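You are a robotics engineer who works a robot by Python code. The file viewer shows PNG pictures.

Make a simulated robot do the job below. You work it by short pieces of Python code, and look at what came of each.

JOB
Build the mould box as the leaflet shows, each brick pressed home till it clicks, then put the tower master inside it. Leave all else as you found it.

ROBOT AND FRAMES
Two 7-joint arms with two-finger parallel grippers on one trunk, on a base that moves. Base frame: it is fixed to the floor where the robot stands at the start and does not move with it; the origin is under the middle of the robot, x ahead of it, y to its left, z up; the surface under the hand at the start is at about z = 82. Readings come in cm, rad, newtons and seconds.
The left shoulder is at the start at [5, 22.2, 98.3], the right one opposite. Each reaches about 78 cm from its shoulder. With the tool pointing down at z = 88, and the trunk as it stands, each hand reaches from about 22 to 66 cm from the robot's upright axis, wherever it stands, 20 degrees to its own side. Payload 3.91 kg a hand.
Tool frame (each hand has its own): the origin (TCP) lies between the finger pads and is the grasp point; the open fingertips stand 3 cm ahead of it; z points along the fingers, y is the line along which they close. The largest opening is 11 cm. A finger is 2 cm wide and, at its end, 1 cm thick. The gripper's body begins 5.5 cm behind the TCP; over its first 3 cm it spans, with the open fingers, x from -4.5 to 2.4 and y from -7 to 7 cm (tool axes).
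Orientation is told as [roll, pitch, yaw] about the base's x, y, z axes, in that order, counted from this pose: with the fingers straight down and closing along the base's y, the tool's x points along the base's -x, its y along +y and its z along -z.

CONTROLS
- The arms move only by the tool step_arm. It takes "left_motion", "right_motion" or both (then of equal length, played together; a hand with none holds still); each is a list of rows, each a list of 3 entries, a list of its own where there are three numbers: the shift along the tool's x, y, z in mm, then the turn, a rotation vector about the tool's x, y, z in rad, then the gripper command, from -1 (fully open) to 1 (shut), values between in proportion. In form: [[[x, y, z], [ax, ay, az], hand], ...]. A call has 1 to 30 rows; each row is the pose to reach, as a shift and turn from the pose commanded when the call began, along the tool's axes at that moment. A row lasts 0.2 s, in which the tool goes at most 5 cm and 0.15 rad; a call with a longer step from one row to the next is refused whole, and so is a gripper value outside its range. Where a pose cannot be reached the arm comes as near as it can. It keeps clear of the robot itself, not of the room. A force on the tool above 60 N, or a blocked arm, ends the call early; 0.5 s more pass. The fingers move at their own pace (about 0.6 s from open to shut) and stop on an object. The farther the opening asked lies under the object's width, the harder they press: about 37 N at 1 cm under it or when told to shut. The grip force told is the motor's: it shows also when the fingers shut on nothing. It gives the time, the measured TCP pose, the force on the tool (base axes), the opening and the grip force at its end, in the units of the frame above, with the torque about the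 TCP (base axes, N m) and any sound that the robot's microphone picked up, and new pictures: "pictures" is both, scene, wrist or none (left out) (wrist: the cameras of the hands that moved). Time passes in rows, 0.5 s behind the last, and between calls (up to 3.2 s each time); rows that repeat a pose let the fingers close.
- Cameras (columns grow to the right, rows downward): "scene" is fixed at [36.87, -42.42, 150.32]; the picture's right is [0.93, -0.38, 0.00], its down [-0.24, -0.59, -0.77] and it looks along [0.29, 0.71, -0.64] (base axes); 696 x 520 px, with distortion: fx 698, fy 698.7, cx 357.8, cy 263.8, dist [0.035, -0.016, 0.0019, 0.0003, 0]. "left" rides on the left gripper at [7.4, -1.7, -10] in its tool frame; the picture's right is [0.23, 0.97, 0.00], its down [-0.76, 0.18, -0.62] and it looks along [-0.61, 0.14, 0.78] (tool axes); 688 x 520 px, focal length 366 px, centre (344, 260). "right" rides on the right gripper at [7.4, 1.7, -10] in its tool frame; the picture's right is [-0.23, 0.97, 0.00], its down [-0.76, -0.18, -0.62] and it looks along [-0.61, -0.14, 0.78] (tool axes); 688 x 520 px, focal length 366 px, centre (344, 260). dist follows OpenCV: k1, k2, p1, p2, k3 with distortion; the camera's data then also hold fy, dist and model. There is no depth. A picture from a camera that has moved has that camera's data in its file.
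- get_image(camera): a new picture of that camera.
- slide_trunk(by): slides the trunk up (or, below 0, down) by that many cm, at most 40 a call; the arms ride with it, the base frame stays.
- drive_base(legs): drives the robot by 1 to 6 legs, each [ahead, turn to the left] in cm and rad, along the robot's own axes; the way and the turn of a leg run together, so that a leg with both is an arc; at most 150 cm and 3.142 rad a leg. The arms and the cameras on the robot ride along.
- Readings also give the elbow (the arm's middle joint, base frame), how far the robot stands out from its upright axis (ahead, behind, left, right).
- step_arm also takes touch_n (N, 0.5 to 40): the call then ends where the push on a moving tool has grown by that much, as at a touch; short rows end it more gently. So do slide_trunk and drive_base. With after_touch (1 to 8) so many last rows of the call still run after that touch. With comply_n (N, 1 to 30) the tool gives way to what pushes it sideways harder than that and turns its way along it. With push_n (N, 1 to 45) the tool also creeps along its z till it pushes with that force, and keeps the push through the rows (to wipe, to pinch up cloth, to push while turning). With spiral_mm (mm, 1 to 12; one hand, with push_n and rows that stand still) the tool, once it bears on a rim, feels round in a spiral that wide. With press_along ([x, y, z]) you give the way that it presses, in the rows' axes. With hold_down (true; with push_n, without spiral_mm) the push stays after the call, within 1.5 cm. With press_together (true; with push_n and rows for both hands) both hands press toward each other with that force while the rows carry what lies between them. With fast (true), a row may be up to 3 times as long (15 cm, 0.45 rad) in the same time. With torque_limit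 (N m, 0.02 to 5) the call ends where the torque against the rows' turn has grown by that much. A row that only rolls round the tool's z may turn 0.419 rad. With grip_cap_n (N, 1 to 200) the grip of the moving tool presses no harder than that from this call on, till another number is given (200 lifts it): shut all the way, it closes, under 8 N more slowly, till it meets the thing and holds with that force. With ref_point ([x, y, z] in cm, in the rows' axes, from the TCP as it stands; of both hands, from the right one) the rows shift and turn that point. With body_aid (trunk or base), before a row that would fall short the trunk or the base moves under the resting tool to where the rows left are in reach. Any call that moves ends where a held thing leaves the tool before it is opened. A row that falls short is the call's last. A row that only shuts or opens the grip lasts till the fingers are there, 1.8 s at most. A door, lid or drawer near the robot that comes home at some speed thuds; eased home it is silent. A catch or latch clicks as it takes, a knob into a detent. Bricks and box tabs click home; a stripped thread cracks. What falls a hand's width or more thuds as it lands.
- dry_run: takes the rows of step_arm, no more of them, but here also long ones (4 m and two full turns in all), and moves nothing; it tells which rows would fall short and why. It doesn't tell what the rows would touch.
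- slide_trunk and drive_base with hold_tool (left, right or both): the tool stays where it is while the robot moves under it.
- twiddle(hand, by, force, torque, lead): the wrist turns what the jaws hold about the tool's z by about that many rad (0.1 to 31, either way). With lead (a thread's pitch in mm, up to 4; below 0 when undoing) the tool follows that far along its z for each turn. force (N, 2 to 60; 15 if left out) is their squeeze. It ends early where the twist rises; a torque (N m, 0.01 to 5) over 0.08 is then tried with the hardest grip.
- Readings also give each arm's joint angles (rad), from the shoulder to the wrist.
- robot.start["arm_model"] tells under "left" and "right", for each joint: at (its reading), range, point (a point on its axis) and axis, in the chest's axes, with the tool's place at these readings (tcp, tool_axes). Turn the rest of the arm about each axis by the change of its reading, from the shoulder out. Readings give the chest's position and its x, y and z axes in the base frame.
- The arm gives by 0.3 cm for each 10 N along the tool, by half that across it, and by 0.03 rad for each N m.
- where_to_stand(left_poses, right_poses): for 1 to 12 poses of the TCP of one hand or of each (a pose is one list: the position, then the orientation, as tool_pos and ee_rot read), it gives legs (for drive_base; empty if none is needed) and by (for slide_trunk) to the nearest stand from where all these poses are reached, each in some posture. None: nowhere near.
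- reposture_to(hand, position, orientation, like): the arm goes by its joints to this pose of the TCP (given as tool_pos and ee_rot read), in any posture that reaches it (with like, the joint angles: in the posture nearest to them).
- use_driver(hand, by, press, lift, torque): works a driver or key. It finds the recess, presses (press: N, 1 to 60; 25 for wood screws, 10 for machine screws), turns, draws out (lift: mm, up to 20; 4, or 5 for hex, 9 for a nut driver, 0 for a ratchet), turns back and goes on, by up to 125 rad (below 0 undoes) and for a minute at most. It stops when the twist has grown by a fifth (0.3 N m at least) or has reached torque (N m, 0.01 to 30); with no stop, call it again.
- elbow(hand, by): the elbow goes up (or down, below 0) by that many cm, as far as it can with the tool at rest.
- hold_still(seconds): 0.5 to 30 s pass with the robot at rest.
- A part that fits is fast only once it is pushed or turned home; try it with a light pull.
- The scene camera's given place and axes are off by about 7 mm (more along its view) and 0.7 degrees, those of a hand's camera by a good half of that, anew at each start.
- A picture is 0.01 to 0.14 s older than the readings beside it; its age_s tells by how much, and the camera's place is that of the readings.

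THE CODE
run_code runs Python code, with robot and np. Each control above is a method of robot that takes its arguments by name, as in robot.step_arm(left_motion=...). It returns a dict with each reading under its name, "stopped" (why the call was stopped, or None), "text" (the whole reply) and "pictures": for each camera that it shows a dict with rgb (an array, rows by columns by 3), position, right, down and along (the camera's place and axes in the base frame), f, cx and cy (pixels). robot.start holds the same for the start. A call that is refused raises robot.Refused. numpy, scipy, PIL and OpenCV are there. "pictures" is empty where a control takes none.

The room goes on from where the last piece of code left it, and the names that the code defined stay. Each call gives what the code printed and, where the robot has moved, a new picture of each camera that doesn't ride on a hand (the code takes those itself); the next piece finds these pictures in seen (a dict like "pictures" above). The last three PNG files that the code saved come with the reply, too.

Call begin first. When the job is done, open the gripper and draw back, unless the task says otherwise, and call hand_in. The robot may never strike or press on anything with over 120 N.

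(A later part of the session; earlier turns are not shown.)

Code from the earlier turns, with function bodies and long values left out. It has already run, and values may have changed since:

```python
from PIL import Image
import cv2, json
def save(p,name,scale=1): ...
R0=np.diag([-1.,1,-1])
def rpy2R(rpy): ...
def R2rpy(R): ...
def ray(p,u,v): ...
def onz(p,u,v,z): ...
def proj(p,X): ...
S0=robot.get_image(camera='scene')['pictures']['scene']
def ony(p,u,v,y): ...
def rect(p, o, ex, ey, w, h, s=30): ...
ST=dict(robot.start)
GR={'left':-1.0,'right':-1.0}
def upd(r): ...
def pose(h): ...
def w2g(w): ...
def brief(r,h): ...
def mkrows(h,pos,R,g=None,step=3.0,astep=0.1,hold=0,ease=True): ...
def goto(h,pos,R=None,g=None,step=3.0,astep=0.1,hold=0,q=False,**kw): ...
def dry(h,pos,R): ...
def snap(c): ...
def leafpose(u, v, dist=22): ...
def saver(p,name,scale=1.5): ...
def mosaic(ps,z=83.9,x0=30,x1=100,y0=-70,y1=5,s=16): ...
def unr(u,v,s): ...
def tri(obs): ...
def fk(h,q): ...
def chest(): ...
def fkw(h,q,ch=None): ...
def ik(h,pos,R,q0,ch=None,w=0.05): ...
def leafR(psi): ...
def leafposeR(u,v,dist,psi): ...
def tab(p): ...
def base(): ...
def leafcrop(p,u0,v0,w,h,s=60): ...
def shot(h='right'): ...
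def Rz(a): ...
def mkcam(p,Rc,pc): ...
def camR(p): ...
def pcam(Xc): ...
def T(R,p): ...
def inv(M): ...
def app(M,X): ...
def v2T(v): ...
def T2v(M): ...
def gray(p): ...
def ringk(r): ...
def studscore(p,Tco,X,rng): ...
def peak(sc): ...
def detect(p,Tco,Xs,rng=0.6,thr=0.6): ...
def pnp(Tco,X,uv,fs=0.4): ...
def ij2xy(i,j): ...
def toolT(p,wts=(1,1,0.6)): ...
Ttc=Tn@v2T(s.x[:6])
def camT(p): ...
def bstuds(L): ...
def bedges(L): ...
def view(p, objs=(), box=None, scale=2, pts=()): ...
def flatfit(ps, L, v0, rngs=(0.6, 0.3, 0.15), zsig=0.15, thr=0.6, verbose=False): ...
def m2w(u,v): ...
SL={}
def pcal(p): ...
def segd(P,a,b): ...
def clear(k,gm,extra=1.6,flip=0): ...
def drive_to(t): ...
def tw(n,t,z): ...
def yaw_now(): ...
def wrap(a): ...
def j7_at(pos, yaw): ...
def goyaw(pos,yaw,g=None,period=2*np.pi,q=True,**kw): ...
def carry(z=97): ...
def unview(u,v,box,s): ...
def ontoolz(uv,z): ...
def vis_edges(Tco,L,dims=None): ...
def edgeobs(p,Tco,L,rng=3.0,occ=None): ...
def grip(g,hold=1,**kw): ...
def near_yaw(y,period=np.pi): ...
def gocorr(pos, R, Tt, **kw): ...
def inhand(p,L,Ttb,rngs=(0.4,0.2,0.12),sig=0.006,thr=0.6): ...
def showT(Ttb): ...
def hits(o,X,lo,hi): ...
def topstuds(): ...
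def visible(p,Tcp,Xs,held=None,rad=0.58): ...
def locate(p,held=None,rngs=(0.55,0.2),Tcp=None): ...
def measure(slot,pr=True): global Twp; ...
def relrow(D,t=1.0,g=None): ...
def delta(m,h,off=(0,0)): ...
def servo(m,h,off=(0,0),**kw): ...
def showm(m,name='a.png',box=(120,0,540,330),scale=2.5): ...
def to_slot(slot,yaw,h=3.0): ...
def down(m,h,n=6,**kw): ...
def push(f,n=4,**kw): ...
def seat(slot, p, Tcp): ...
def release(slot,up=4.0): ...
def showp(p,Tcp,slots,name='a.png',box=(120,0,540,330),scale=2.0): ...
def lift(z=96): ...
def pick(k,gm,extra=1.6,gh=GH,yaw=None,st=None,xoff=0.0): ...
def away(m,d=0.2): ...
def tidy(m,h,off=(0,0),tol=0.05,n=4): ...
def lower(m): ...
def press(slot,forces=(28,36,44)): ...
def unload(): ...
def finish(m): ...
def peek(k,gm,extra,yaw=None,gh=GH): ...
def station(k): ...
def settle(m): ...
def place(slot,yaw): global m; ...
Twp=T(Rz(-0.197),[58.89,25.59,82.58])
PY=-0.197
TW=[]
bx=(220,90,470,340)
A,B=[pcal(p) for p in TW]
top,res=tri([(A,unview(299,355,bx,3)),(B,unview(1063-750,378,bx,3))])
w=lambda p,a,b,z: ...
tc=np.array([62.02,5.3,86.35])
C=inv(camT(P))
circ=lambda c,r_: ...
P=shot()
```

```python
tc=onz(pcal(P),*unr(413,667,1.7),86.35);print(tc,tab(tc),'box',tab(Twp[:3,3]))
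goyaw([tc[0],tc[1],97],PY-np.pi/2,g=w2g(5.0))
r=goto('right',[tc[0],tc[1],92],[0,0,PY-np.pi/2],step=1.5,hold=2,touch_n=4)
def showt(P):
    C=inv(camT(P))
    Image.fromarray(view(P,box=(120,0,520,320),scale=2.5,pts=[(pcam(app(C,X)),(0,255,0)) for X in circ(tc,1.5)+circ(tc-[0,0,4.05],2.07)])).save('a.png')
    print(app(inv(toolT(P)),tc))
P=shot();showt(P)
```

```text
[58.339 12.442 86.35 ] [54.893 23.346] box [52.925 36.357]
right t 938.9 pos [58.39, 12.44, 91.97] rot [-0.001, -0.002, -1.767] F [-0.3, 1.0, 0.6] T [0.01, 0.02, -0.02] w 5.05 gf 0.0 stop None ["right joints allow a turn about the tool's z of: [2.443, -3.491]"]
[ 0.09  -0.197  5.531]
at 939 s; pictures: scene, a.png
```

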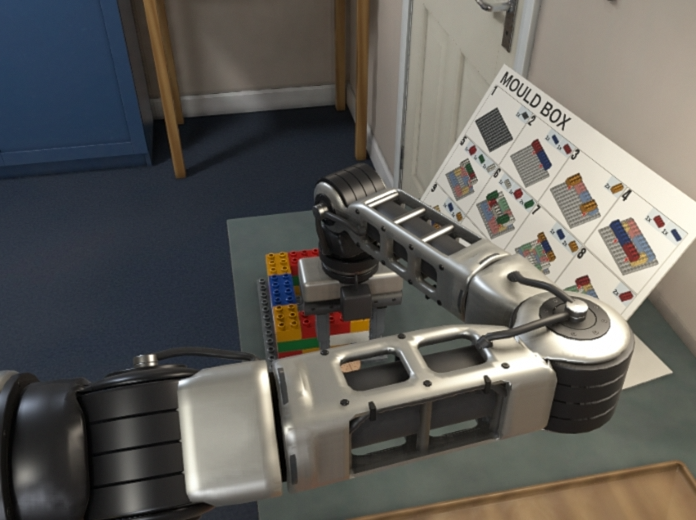

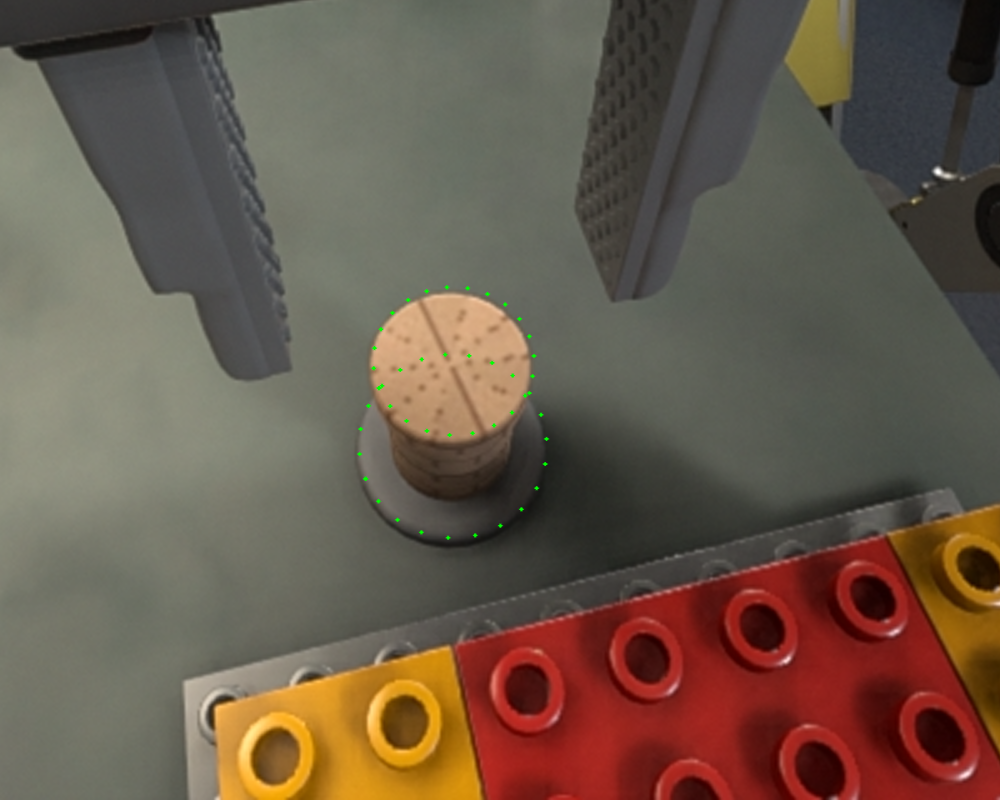

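```python
tc=onz(pcal(P),*unview(451,367,(120,0,520,320),2.5),86.35);print(tc)
r=gocorr([tc[0],tc[1],tc[2]+1.1],[0,0,PY-np.pi/2],toolT(P),step=1.0,hold=1,touch_n=4)
P=shot();showt(P)
```

```text
[58.464 12.616 86.35 ]
right t 941.1 pos [58.35, 12.55, 87.5] rot [0.005, 0.001, -1.768] F [0.4, 0.2, -0.9] T [0.03, 0.02, 0.03] w 5.05 gf 0.0 stop None ["right joints allow a turn about the tool's z of: [2.443, -3.491]"]
[0.106 0.082 1.196]
at 941 s; pictures: scene, a.png
```

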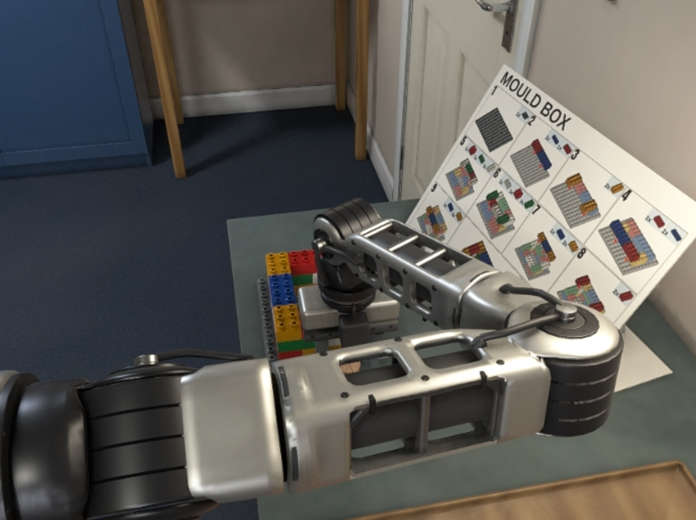

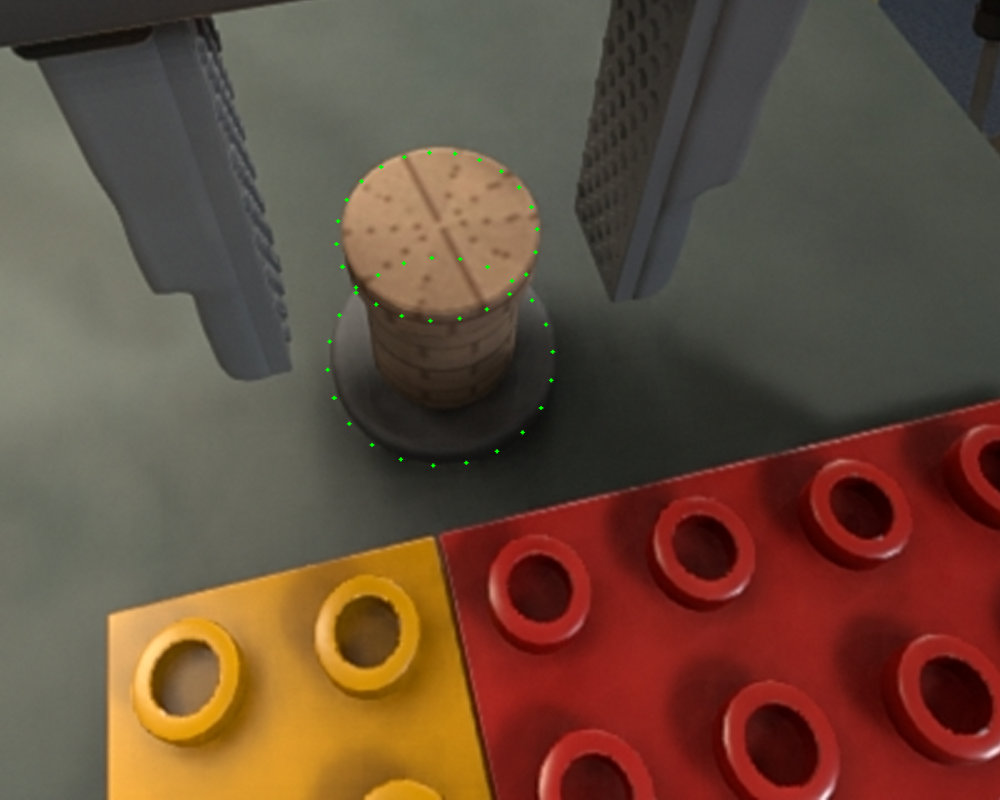

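```python
r=grip(1.0,hold=6,grip_cap_n=15);brief(r,'right');zg=r['right_tool_pos'][2]
assert 2.6<r['right_width']<3.2
r=goto('right',[*pose('right')[0][:2],97.5],[0,0,PY-np.pi/2],step=1.5)
goyaw([Twp[0,3],Twp[1,3],97.5],PY,step=2.0)
r=goto('right',[Twp[0,3],Twp[1,3],95.5],[0,0,PY],step=1.0,hold=2)
P=shot();Ttw=T(R0,[0,0,5.5]);Tcp,n,e=locate(P,(T(R0,[0,0,3.5]),2));W=camT(P)@Tcp;print(T2v(W),n,e,'tool in plate',inv(Ttc@Tcp)[:3,3])
Image.fromarray(view(P,box=(60,0,620,330),scale=2,pts=[(u,(0,255,0)) for u in P['puv']]+[(pcam(app(inv(Ttc),X)),(0,255,255)) for X in circ(np.array([0.03,0,1.17]),1.5)+circ(np.array([0.03,0,5.2]),2.07)])).save('a.png')
```

```text
right t 943.7 pos [58.34, 12.55, 87.49] rot [0.004, 0.001, -1.768] F [0.9, 0.1, 0.5] T [0.01, -0.02, -0.01] w 2.9 gf 13.9 stop None ["right joints allow a turn about the tool's z of: [2.443, -3.491]"]
right t 945.8 pos [58.39, 12.66, 97.51] rot [0.005, -0.001, -1.768] F [0.0, -0.9, -0.1] T [0.0, 0.0, -0.02] w 2.9 gf 14.1 stop None ["right joints allow a turn about the tool's z of: [2.443, -3.491]"]
right t 950.3 pos [58.84, 25.44, 95.62] rot [0.004, 0.005, -0.199] F [0.2, 0.2, 0.2] T [0.01, 0.0, 0.01] w 2.9 gf 13.8 stop None ["right joints allow a turn about the tool's z of: [4.189, -1.745]"]
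[58.983 25.588 82.551 -0.    -0.001 -0.197] 46 0.19 tool in plate [-0.051 -0.128 13.053]
at 950 s; pictures: scene, a.png
```

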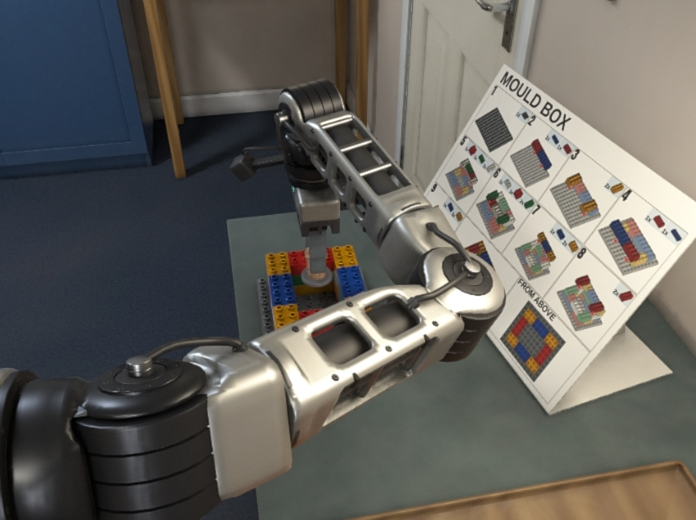

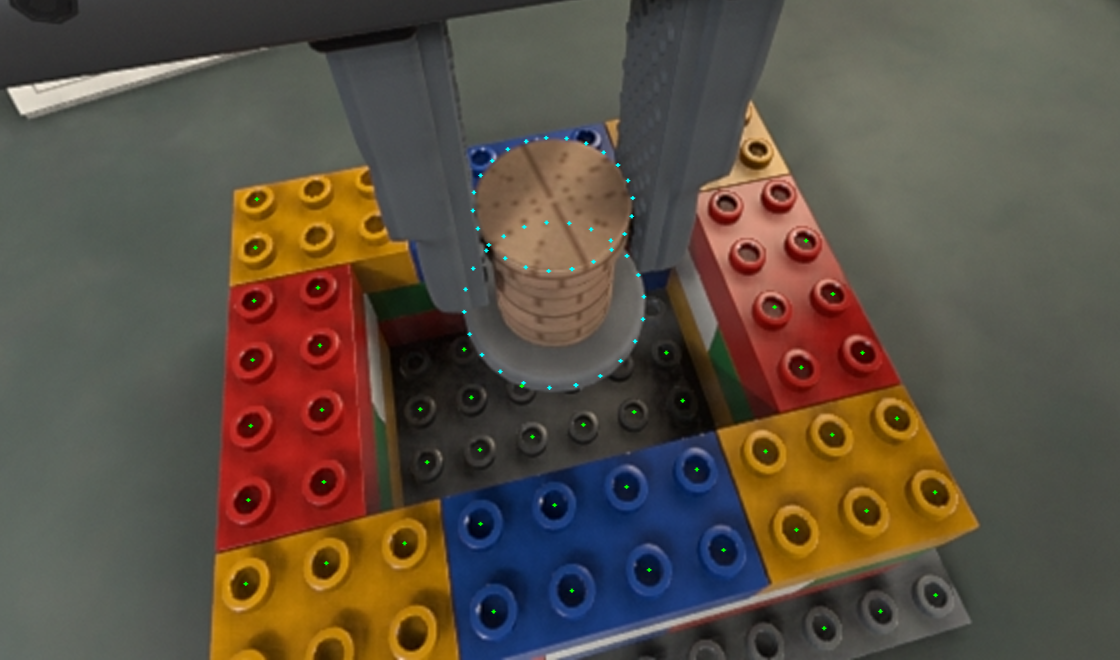

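```python
Twp=T(Rz(-0.197),W[:3,3])
r=gocorr([W[0,3],W[1,3],89.3],[0,0,PY],toolT(P),step=0.7,hold=1,touch_n=3)
if not r['stopped']:
    r=upd(robot.step_arm(right_motion=[[[0,0,z],[0,0,0],GR['right']] for z in np.arange(1,15)*1.0],touch_n=2.5));brief(r,'right')
r=upd(robot.hold_still(seconds=1.0));print(r['right_mean force'],r['right_tool_pos'])
P=shot();Tcp,n,e=locate(P,(T(R0,[0,0,3.5]),2));print('tool in plate',inv(Ttc@Tcp)[:3,3],n,e)
Image.fromarray(view(P,box=(60,0,620,330),scale=2)).save('a.png')
```

```text
right t 953.4 pos [58.86, 25.51, 89.24] rot [-0.004, -0.006, -0.195] F [0.0, 0.4, -0.5] T [0.01, 0.01, 0.01] w 2.9 gf 14.2 stop None ["right joints allow a turn about the tool's z of: [4.363, -1.745]"]
right t 955.8 pos [58.76, 25.68, 88.58] rot [-0.004, -0.006, -0.195] F [0.5, -0.4, -0.2] T [0.03, 0.02, -0.03] w 2.9 gf 13.5 stop stopped in row 10 (right hand): the force on the tool changed by as much as was asked; the commanded pose now lies on the row's line, as far along as the tool got ["right joints allow a turn about the tool's z of: [4.363, -1.745]", "stopped in row 10 (right hand): the force on the tool changed by as much as was asked; the commanded pose now lies on the row's line, as far along as the tool got"]
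[0.13, -0.01, 0.25] [58.76, 25.68, 88.59]
tool in plate [-0.053  0.018  6.066] 34 0.22
at 957 s; pictures: scene, a.png
```

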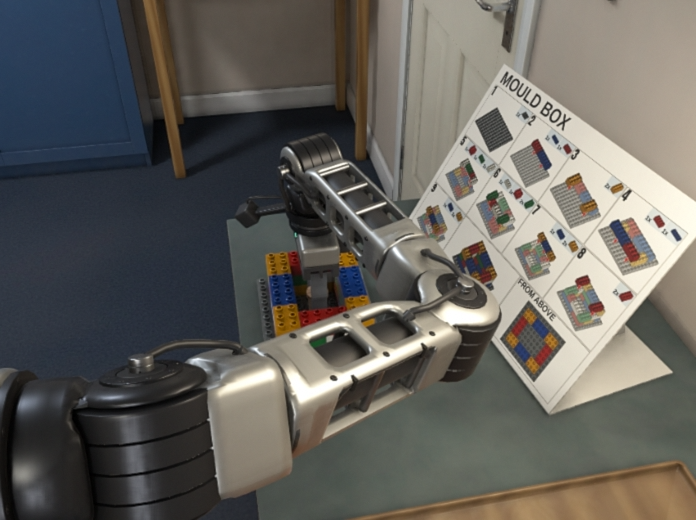

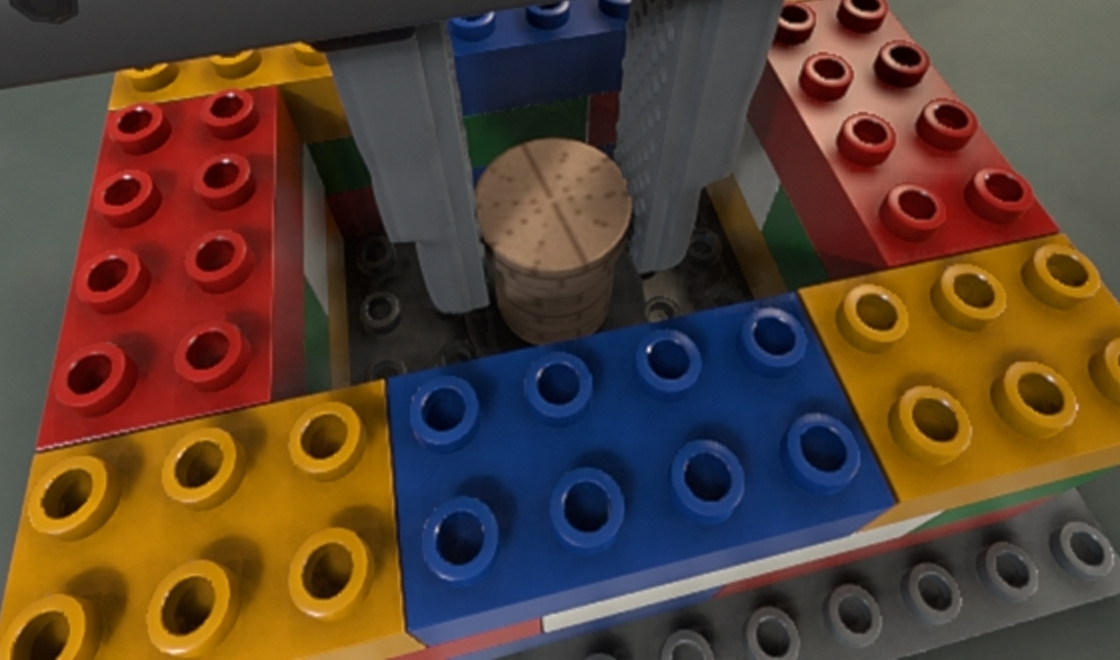

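```python
r=grip(w2g(3.9),hold=4);brief(r,'right')
r=goto('right',[*pose('right')[0][:2],97],pose('right')[1],step=0.8,touch_n=4)
r=grip(-1.0,hold=2,grip_cap_n=200)
FIN=[];res={s:[] for s in SL}
for yaw,off,z in[(PY,1.0,99),(PY,-7,97),(PY-np.pi/2,-6,98),(PY-np.pi,-5,98)]:
    goyaw(np.array([Twp[0,3],Twp[1,3],z])+Rz(yaw)@np.array([off,0,0]),yaw,hold=1);p=shot();FIN.append(p)
    Tcp,n,e=locate(p);p['Tcp']=Tcp
    for s in SL:
        if SL[s]['lay']==2:
            try:
                x,k=seat(s,p,Tcp)
                if k>=4: res[s].append(round(float(x[2]),2))
            except Exception: pass
    print(T2v(camT(p)@Tcp),n,e)
print({s:v for s,v in res.items() if v})
ims=[view(p,box=(130,0,560,330),scale=1.7) for p in FIN]
Image.fromarray(np.vstack([np.hstack(ims[:2]),np.hstack(ims[2:])])).save('a.png')
```

```text
right t 958.0 pos [58.72, 25.7, 88.58] rot [-0.004, -0.006, -0.195] F [0.3, 0.0, 0.5] T [-0.02, -0.02, -0.01] w 3.88 gf 0.2 stop None ["right joints allow a turn about the tool's z of: [4.363, -1.745]"]
right t 961.9 pos [58.82, 25.68, 97.1] rot [-0.004, -0.006, -0.195] F [-0.5, -0.3, -0.5] T [0.02, 0.0, 0.02] w 3.88 gf 0.0 stop None ["right joints allow a turn about the tool's z of: [4.189, -1.745]"]
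[58.879 25.63  82.557 -0.001  0.    -0.198] 52 0.21
[58.968 25.646 82.577  0.001  0.002 -0.198] 46 0.21
[58.957 25.594 82.605  0.001  0.    -0.199] 63 0.23
[58.876 25.576 82.539 -0.    -0.002 -0.199] 72 0.2
{'7a': [-0.0, 0.01, -0.0], '7b': [-0.03, -0.02, -0.01], '7c': [0.04, -0.02], '8a': [0.02, -0.02, -0.03, -0.01], '8b': [0.0, 0.04, 0.01, -0.03], '9a': [0.0, -0.01, 0.01], '9b': [-0.0, 0.03, 0.03, 0.02], '9c': [0.02, -0.03, 0.0, -0.0]}
at 971 s; pictures: scene, a.png
```

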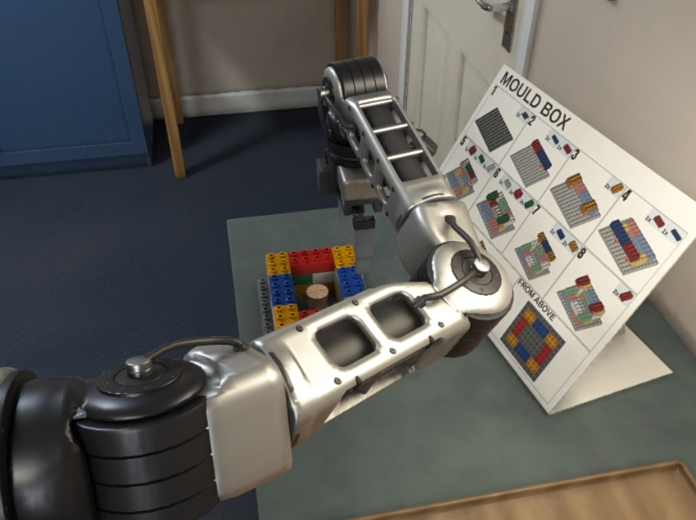

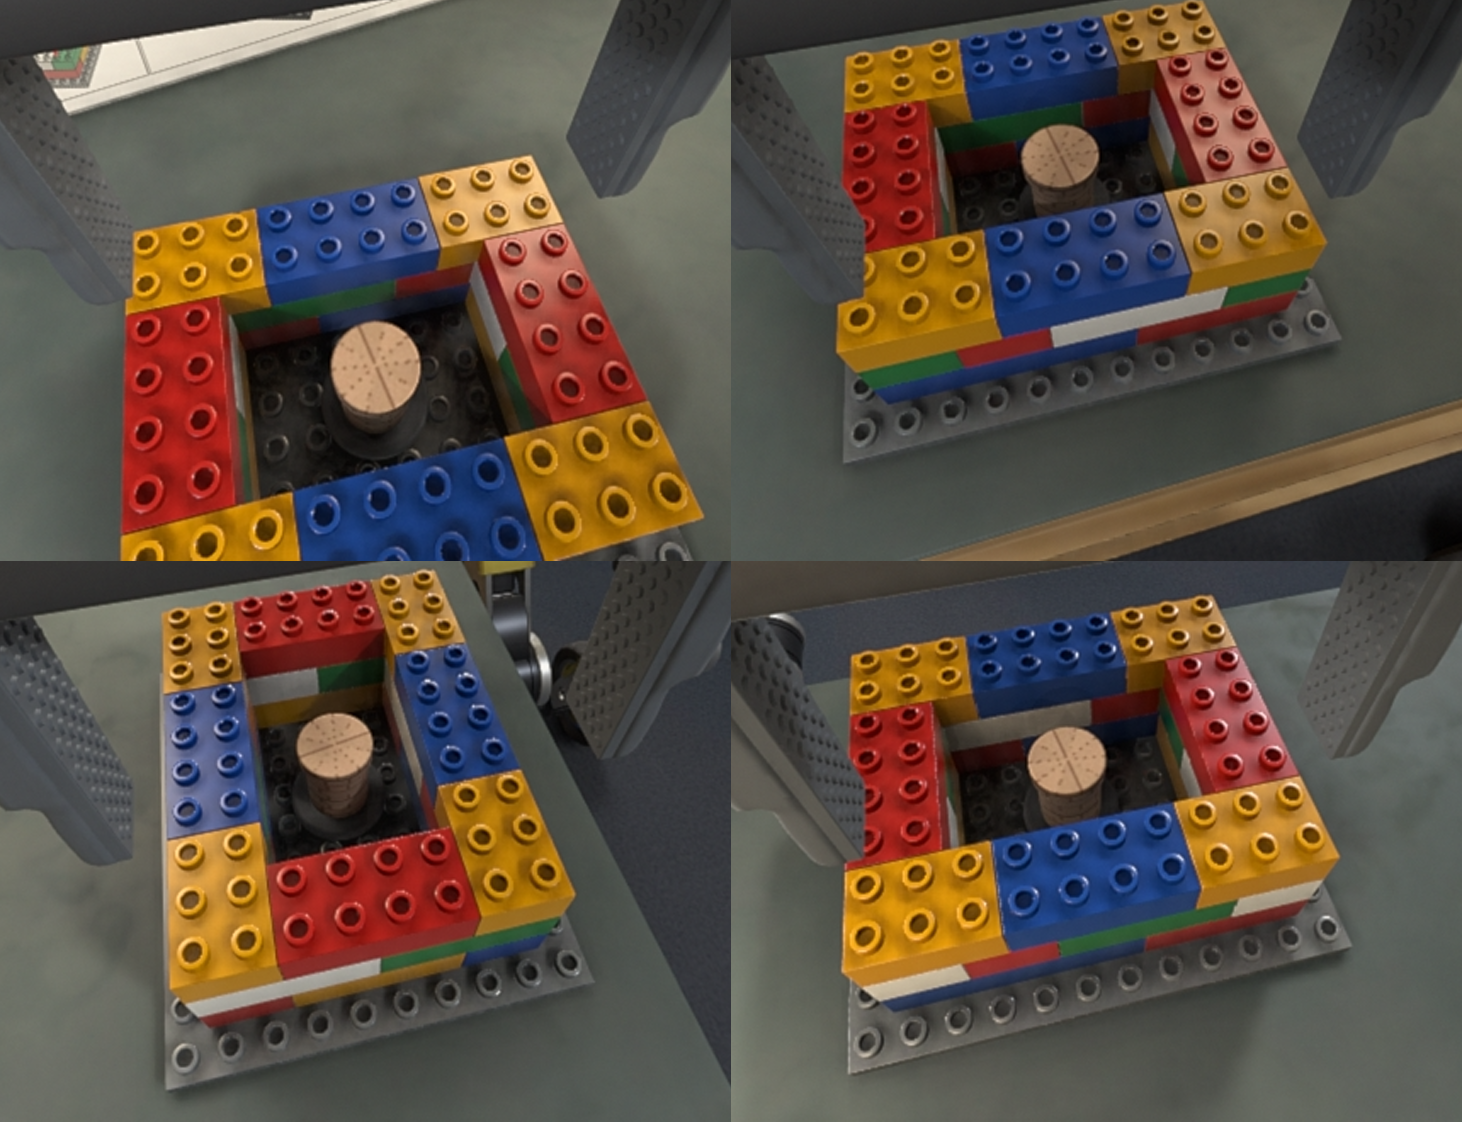

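```python
lift(104);goyaw(tw(48,base()[0][1]+32,104),-1.76);drive_to(-52)
r=upd(robot.hold_still(seconds=3));brief(r,'right')
S1=snap('scene')
Image.fromarray(np.hstack([cv2.resize(s['rgb'][40:520,210:696],None,fx=1.5,fy=1.5,interpolation=cv2.INTER_CUBIC) for s in(S0,S1)])).save('a.png')
```

```text
base (array([ 14.557, -51.876]), 0.0062) None chest z 114.09
right t 981.3 pos [43.7, -28.6, 104.28] rot [0.007, -0.004, -1.763] F [-0.3, 0.1, -0.5] T [0.03, 0.03, 0.03] w 11.0 gf 0.1 stop None []
at 981 s; pictures: scene, a.png
```

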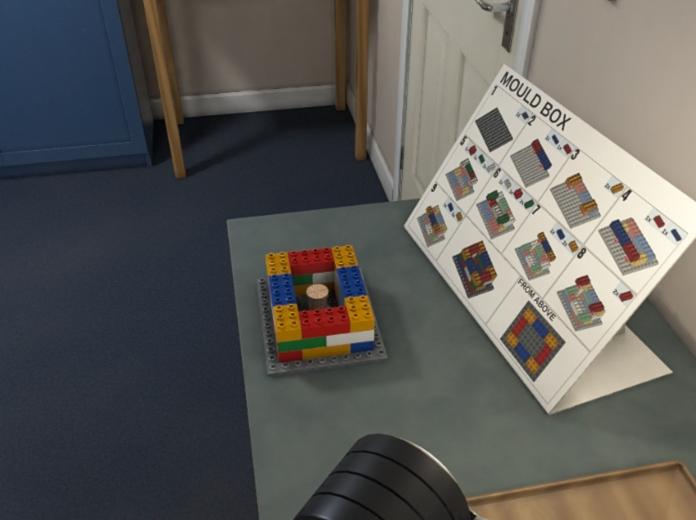

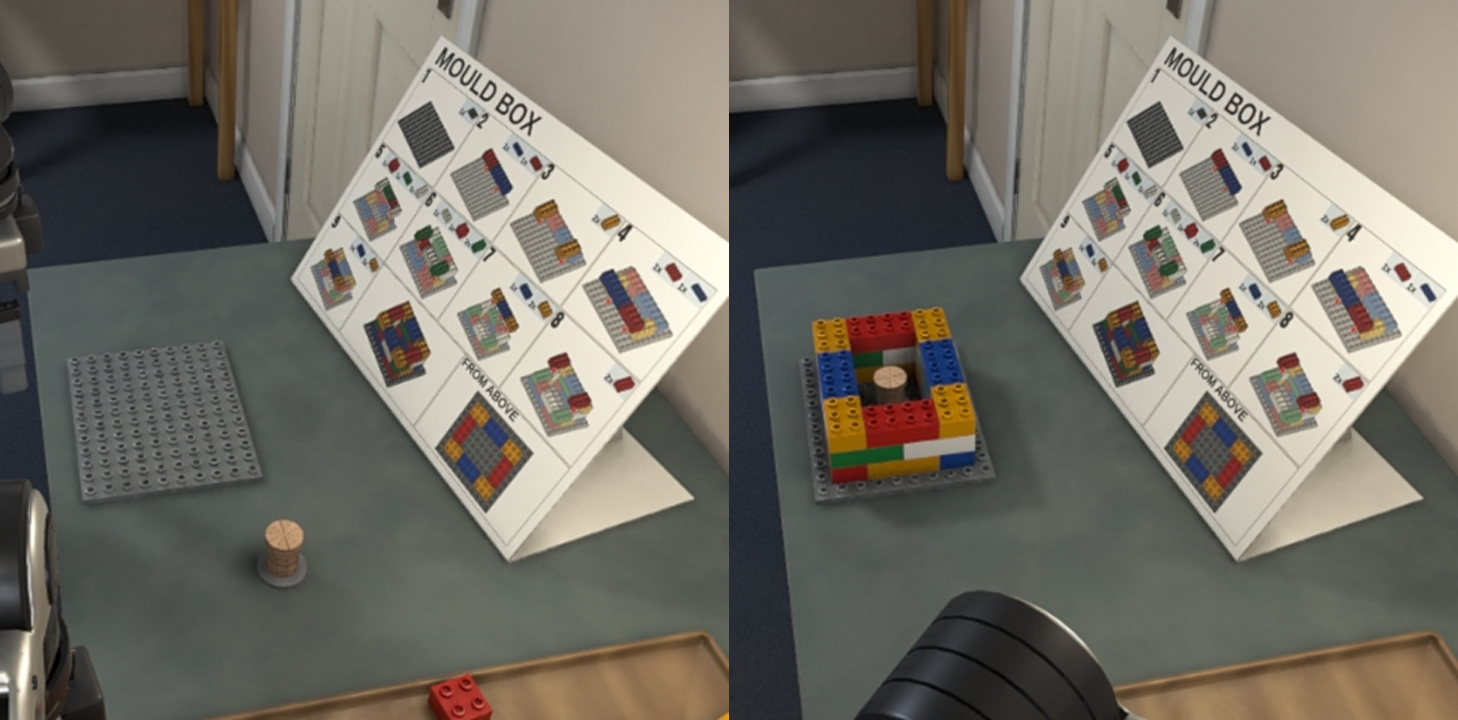

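Request:
hand_in()

```text
Handed in.
```

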